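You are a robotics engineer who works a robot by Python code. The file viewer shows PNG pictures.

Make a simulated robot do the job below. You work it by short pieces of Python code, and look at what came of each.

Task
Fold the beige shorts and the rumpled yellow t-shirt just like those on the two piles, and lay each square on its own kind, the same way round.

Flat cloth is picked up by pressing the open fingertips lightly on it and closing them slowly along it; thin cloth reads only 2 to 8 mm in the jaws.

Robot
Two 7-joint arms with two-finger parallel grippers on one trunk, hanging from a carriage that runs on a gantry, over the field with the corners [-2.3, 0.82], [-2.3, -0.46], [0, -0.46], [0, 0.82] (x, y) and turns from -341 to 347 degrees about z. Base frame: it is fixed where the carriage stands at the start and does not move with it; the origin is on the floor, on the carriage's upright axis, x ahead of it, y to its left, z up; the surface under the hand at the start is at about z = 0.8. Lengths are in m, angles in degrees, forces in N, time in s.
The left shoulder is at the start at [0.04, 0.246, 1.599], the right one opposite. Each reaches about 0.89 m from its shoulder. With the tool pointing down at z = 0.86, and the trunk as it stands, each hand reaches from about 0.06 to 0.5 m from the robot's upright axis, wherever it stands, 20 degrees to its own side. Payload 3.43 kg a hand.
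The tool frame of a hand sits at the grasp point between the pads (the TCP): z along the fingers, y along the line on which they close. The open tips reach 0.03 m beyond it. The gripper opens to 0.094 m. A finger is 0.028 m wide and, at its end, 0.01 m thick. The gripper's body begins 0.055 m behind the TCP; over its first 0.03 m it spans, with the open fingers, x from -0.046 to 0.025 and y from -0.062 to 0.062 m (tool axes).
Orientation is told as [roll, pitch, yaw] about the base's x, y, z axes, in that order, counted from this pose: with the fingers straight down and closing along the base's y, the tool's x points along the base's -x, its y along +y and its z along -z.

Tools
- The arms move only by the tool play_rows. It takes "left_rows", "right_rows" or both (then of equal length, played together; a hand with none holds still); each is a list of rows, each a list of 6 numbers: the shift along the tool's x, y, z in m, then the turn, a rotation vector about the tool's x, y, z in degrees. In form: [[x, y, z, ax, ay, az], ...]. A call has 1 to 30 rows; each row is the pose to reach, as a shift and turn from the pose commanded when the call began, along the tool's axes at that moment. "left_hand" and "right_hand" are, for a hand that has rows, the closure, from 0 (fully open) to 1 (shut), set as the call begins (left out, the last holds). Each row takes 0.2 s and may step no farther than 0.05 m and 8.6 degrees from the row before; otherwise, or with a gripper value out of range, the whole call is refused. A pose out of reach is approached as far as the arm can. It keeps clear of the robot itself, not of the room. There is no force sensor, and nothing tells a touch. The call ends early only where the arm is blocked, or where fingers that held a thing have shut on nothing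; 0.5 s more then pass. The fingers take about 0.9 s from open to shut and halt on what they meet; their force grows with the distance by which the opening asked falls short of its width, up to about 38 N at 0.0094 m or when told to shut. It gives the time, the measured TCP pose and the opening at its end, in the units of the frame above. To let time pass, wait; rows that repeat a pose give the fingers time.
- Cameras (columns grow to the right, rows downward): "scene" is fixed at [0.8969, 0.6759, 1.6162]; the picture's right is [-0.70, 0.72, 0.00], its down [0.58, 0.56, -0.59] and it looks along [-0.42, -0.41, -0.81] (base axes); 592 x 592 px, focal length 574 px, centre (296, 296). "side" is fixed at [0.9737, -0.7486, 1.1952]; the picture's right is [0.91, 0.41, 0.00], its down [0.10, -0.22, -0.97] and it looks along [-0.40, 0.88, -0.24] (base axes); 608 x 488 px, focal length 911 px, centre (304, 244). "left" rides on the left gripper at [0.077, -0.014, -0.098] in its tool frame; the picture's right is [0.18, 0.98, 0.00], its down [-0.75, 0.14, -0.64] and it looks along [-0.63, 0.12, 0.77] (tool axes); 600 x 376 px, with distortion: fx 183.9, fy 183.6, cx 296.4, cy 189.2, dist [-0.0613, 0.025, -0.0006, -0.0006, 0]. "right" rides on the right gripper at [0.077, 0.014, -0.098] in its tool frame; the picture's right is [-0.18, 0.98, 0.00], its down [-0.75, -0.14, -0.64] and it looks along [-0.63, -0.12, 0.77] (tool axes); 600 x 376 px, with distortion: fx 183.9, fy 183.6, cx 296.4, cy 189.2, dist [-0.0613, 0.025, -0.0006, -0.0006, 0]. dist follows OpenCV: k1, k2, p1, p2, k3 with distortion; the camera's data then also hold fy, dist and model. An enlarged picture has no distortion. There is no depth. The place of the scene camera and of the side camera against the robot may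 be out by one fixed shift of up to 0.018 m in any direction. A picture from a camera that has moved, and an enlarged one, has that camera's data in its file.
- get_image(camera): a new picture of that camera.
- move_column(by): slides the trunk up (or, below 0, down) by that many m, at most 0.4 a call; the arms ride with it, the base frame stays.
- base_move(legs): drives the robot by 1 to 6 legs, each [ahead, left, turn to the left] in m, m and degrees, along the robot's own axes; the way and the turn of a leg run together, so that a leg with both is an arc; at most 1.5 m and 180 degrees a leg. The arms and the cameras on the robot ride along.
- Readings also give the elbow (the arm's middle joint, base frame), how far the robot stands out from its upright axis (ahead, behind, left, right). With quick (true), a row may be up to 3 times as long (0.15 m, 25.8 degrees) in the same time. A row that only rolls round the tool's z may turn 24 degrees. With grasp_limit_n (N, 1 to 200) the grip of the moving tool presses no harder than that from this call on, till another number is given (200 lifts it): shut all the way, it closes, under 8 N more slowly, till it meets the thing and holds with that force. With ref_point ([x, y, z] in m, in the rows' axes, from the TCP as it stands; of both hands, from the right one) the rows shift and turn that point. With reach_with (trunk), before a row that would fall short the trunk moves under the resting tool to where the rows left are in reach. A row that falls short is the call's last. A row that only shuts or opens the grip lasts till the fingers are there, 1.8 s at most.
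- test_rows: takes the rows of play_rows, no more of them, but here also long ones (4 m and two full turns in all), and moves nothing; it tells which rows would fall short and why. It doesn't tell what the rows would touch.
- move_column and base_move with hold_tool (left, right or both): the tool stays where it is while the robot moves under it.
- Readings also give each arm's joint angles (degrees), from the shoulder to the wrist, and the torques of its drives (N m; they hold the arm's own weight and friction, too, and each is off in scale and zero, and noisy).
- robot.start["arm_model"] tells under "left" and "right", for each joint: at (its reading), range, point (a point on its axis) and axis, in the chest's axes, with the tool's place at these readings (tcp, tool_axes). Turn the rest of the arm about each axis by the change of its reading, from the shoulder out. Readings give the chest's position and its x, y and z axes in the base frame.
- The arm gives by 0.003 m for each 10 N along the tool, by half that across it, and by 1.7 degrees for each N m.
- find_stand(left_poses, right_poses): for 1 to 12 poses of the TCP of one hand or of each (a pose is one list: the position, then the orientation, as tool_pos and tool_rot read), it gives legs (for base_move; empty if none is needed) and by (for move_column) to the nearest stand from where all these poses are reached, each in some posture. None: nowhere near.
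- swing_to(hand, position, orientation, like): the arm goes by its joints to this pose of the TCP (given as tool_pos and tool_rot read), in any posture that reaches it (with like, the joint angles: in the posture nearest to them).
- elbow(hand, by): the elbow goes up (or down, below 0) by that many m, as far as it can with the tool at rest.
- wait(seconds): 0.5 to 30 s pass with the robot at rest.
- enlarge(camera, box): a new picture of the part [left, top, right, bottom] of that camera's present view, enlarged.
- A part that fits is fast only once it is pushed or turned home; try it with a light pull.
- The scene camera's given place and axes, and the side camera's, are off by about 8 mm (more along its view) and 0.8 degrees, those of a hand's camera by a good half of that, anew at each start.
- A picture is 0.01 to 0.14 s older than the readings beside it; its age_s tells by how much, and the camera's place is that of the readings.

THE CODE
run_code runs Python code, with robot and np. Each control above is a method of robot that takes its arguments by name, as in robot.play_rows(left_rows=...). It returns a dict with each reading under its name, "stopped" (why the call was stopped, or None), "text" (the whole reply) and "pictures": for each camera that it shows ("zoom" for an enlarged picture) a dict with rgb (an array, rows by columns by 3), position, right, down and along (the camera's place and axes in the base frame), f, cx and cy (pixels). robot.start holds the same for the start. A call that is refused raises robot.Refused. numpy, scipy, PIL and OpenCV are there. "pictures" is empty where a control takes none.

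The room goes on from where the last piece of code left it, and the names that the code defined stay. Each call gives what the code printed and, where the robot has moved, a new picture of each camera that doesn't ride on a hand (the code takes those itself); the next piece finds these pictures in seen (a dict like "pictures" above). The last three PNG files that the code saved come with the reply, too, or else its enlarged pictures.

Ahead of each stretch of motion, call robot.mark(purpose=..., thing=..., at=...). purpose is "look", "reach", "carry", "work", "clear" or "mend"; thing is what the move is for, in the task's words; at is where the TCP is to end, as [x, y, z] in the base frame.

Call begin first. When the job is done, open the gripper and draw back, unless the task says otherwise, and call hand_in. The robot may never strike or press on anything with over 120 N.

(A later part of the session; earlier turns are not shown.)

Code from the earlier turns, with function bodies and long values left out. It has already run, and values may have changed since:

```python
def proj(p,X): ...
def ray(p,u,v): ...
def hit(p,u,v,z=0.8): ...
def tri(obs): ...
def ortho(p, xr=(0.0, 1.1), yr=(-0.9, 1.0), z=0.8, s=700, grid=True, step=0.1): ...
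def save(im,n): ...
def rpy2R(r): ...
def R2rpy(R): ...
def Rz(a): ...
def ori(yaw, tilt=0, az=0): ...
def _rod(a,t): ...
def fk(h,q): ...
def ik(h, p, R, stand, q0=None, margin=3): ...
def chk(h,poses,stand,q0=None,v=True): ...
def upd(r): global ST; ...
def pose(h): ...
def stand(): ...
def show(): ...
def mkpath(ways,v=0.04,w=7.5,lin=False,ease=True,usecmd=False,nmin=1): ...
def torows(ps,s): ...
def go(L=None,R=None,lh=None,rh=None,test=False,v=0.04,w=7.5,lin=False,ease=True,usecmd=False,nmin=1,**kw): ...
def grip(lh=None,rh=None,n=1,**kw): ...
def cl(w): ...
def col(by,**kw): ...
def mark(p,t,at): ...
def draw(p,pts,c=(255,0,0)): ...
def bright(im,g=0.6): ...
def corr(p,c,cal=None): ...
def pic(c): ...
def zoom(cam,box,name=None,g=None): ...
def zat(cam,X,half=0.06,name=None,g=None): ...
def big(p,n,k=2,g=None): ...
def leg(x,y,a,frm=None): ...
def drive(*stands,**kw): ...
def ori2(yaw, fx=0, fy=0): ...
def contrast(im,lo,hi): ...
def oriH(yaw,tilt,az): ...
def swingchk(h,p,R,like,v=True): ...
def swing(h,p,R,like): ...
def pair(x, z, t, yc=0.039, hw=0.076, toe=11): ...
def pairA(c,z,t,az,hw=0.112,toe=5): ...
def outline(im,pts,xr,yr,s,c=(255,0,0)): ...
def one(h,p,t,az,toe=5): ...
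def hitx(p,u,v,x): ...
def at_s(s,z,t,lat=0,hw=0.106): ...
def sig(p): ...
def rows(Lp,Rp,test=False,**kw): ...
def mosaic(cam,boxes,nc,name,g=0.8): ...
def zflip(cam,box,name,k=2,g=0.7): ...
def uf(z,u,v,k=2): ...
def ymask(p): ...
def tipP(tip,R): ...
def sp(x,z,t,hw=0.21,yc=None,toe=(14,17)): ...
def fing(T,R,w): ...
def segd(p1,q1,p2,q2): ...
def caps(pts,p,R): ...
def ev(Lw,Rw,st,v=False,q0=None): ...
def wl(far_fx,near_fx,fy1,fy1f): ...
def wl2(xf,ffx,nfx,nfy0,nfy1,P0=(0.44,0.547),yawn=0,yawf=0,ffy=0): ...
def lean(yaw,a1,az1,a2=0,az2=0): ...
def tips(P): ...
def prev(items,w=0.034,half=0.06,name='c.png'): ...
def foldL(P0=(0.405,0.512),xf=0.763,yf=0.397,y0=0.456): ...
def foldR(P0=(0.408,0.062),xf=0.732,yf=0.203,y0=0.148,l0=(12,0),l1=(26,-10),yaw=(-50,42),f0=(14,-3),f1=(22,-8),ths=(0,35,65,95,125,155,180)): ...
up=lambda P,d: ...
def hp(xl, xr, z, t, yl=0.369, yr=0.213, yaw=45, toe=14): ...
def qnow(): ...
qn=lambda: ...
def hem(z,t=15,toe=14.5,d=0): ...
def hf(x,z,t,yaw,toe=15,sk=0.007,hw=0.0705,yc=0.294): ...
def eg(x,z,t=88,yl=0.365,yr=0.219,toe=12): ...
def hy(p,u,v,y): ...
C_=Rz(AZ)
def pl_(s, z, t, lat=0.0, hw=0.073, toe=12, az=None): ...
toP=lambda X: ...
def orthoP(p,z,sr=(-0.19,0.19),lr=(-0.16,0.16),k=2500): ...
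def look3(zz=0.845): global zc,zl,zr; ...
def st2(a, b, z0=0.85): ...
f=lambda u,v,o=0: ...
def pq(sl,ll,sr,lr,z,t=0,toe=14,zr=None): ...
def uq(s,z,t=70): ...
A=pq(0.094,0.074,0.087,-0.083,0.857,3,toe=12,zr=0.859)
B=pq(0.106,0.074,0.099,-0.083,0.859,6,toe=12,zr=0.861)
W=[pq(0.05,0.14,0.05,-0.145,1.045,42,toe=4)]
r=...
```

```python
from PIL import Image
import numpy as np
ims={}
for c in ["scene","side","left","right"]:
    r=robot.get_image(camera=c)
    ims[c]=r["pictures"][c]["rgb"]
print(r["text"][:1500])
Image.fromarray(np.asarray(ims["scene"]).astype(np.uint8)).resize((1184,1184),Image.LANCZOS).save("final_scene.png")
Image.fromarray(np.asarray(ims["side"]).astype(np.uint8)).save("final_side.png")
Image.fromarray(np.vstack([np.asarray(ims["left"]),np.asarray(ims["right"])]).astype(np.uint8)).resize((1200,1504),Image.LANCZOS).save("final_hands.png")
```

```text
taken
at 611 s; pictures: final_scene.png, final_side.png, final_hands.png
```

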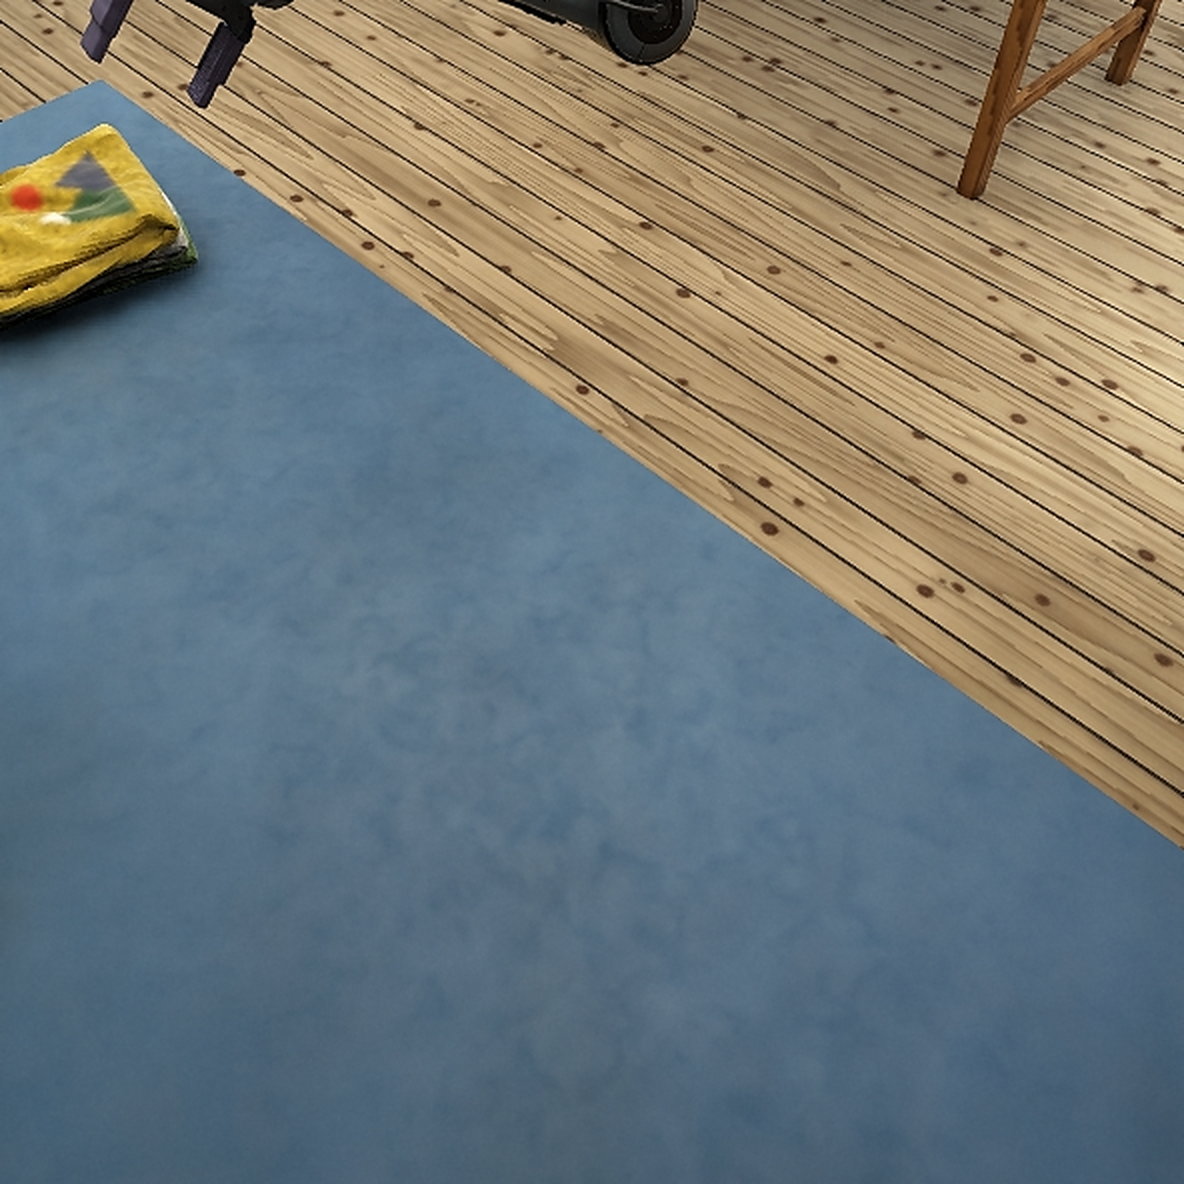

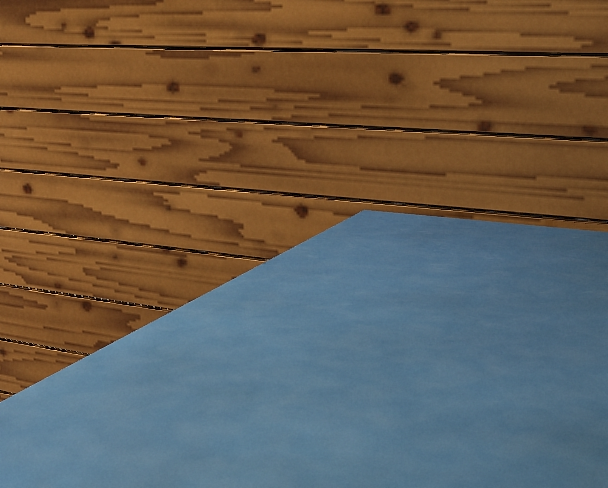

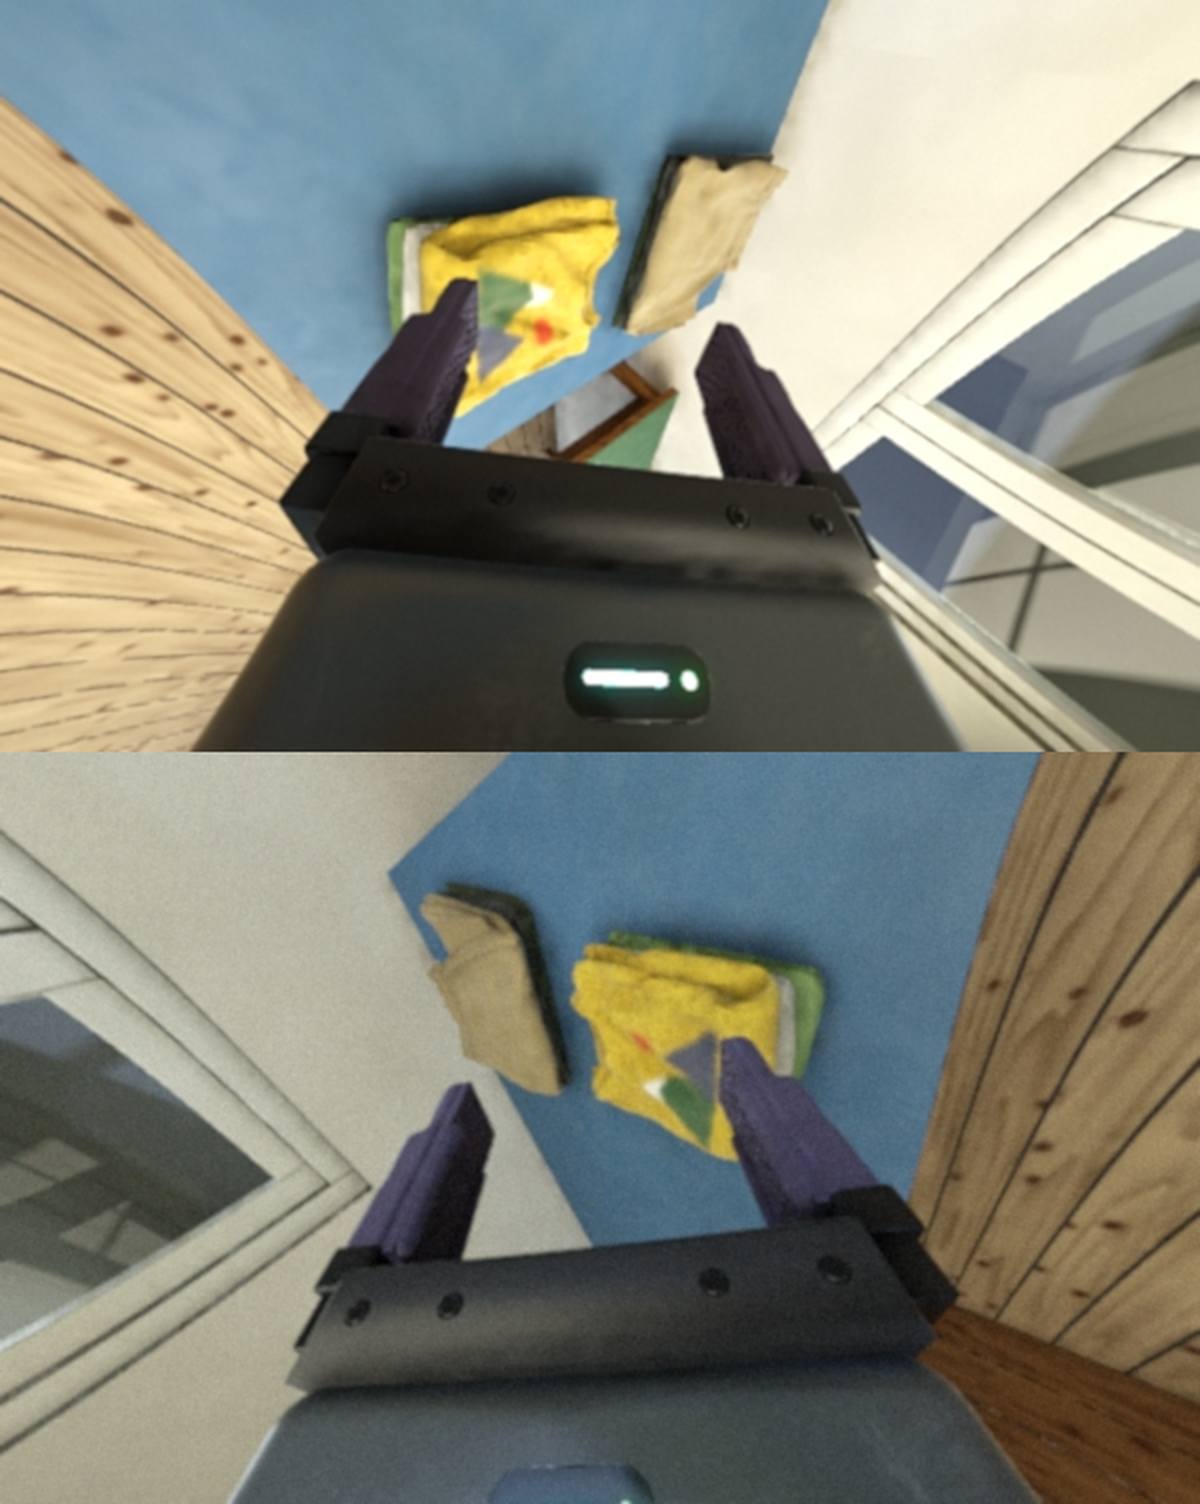

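Request:
hand_in()

```text
Handed in.
```

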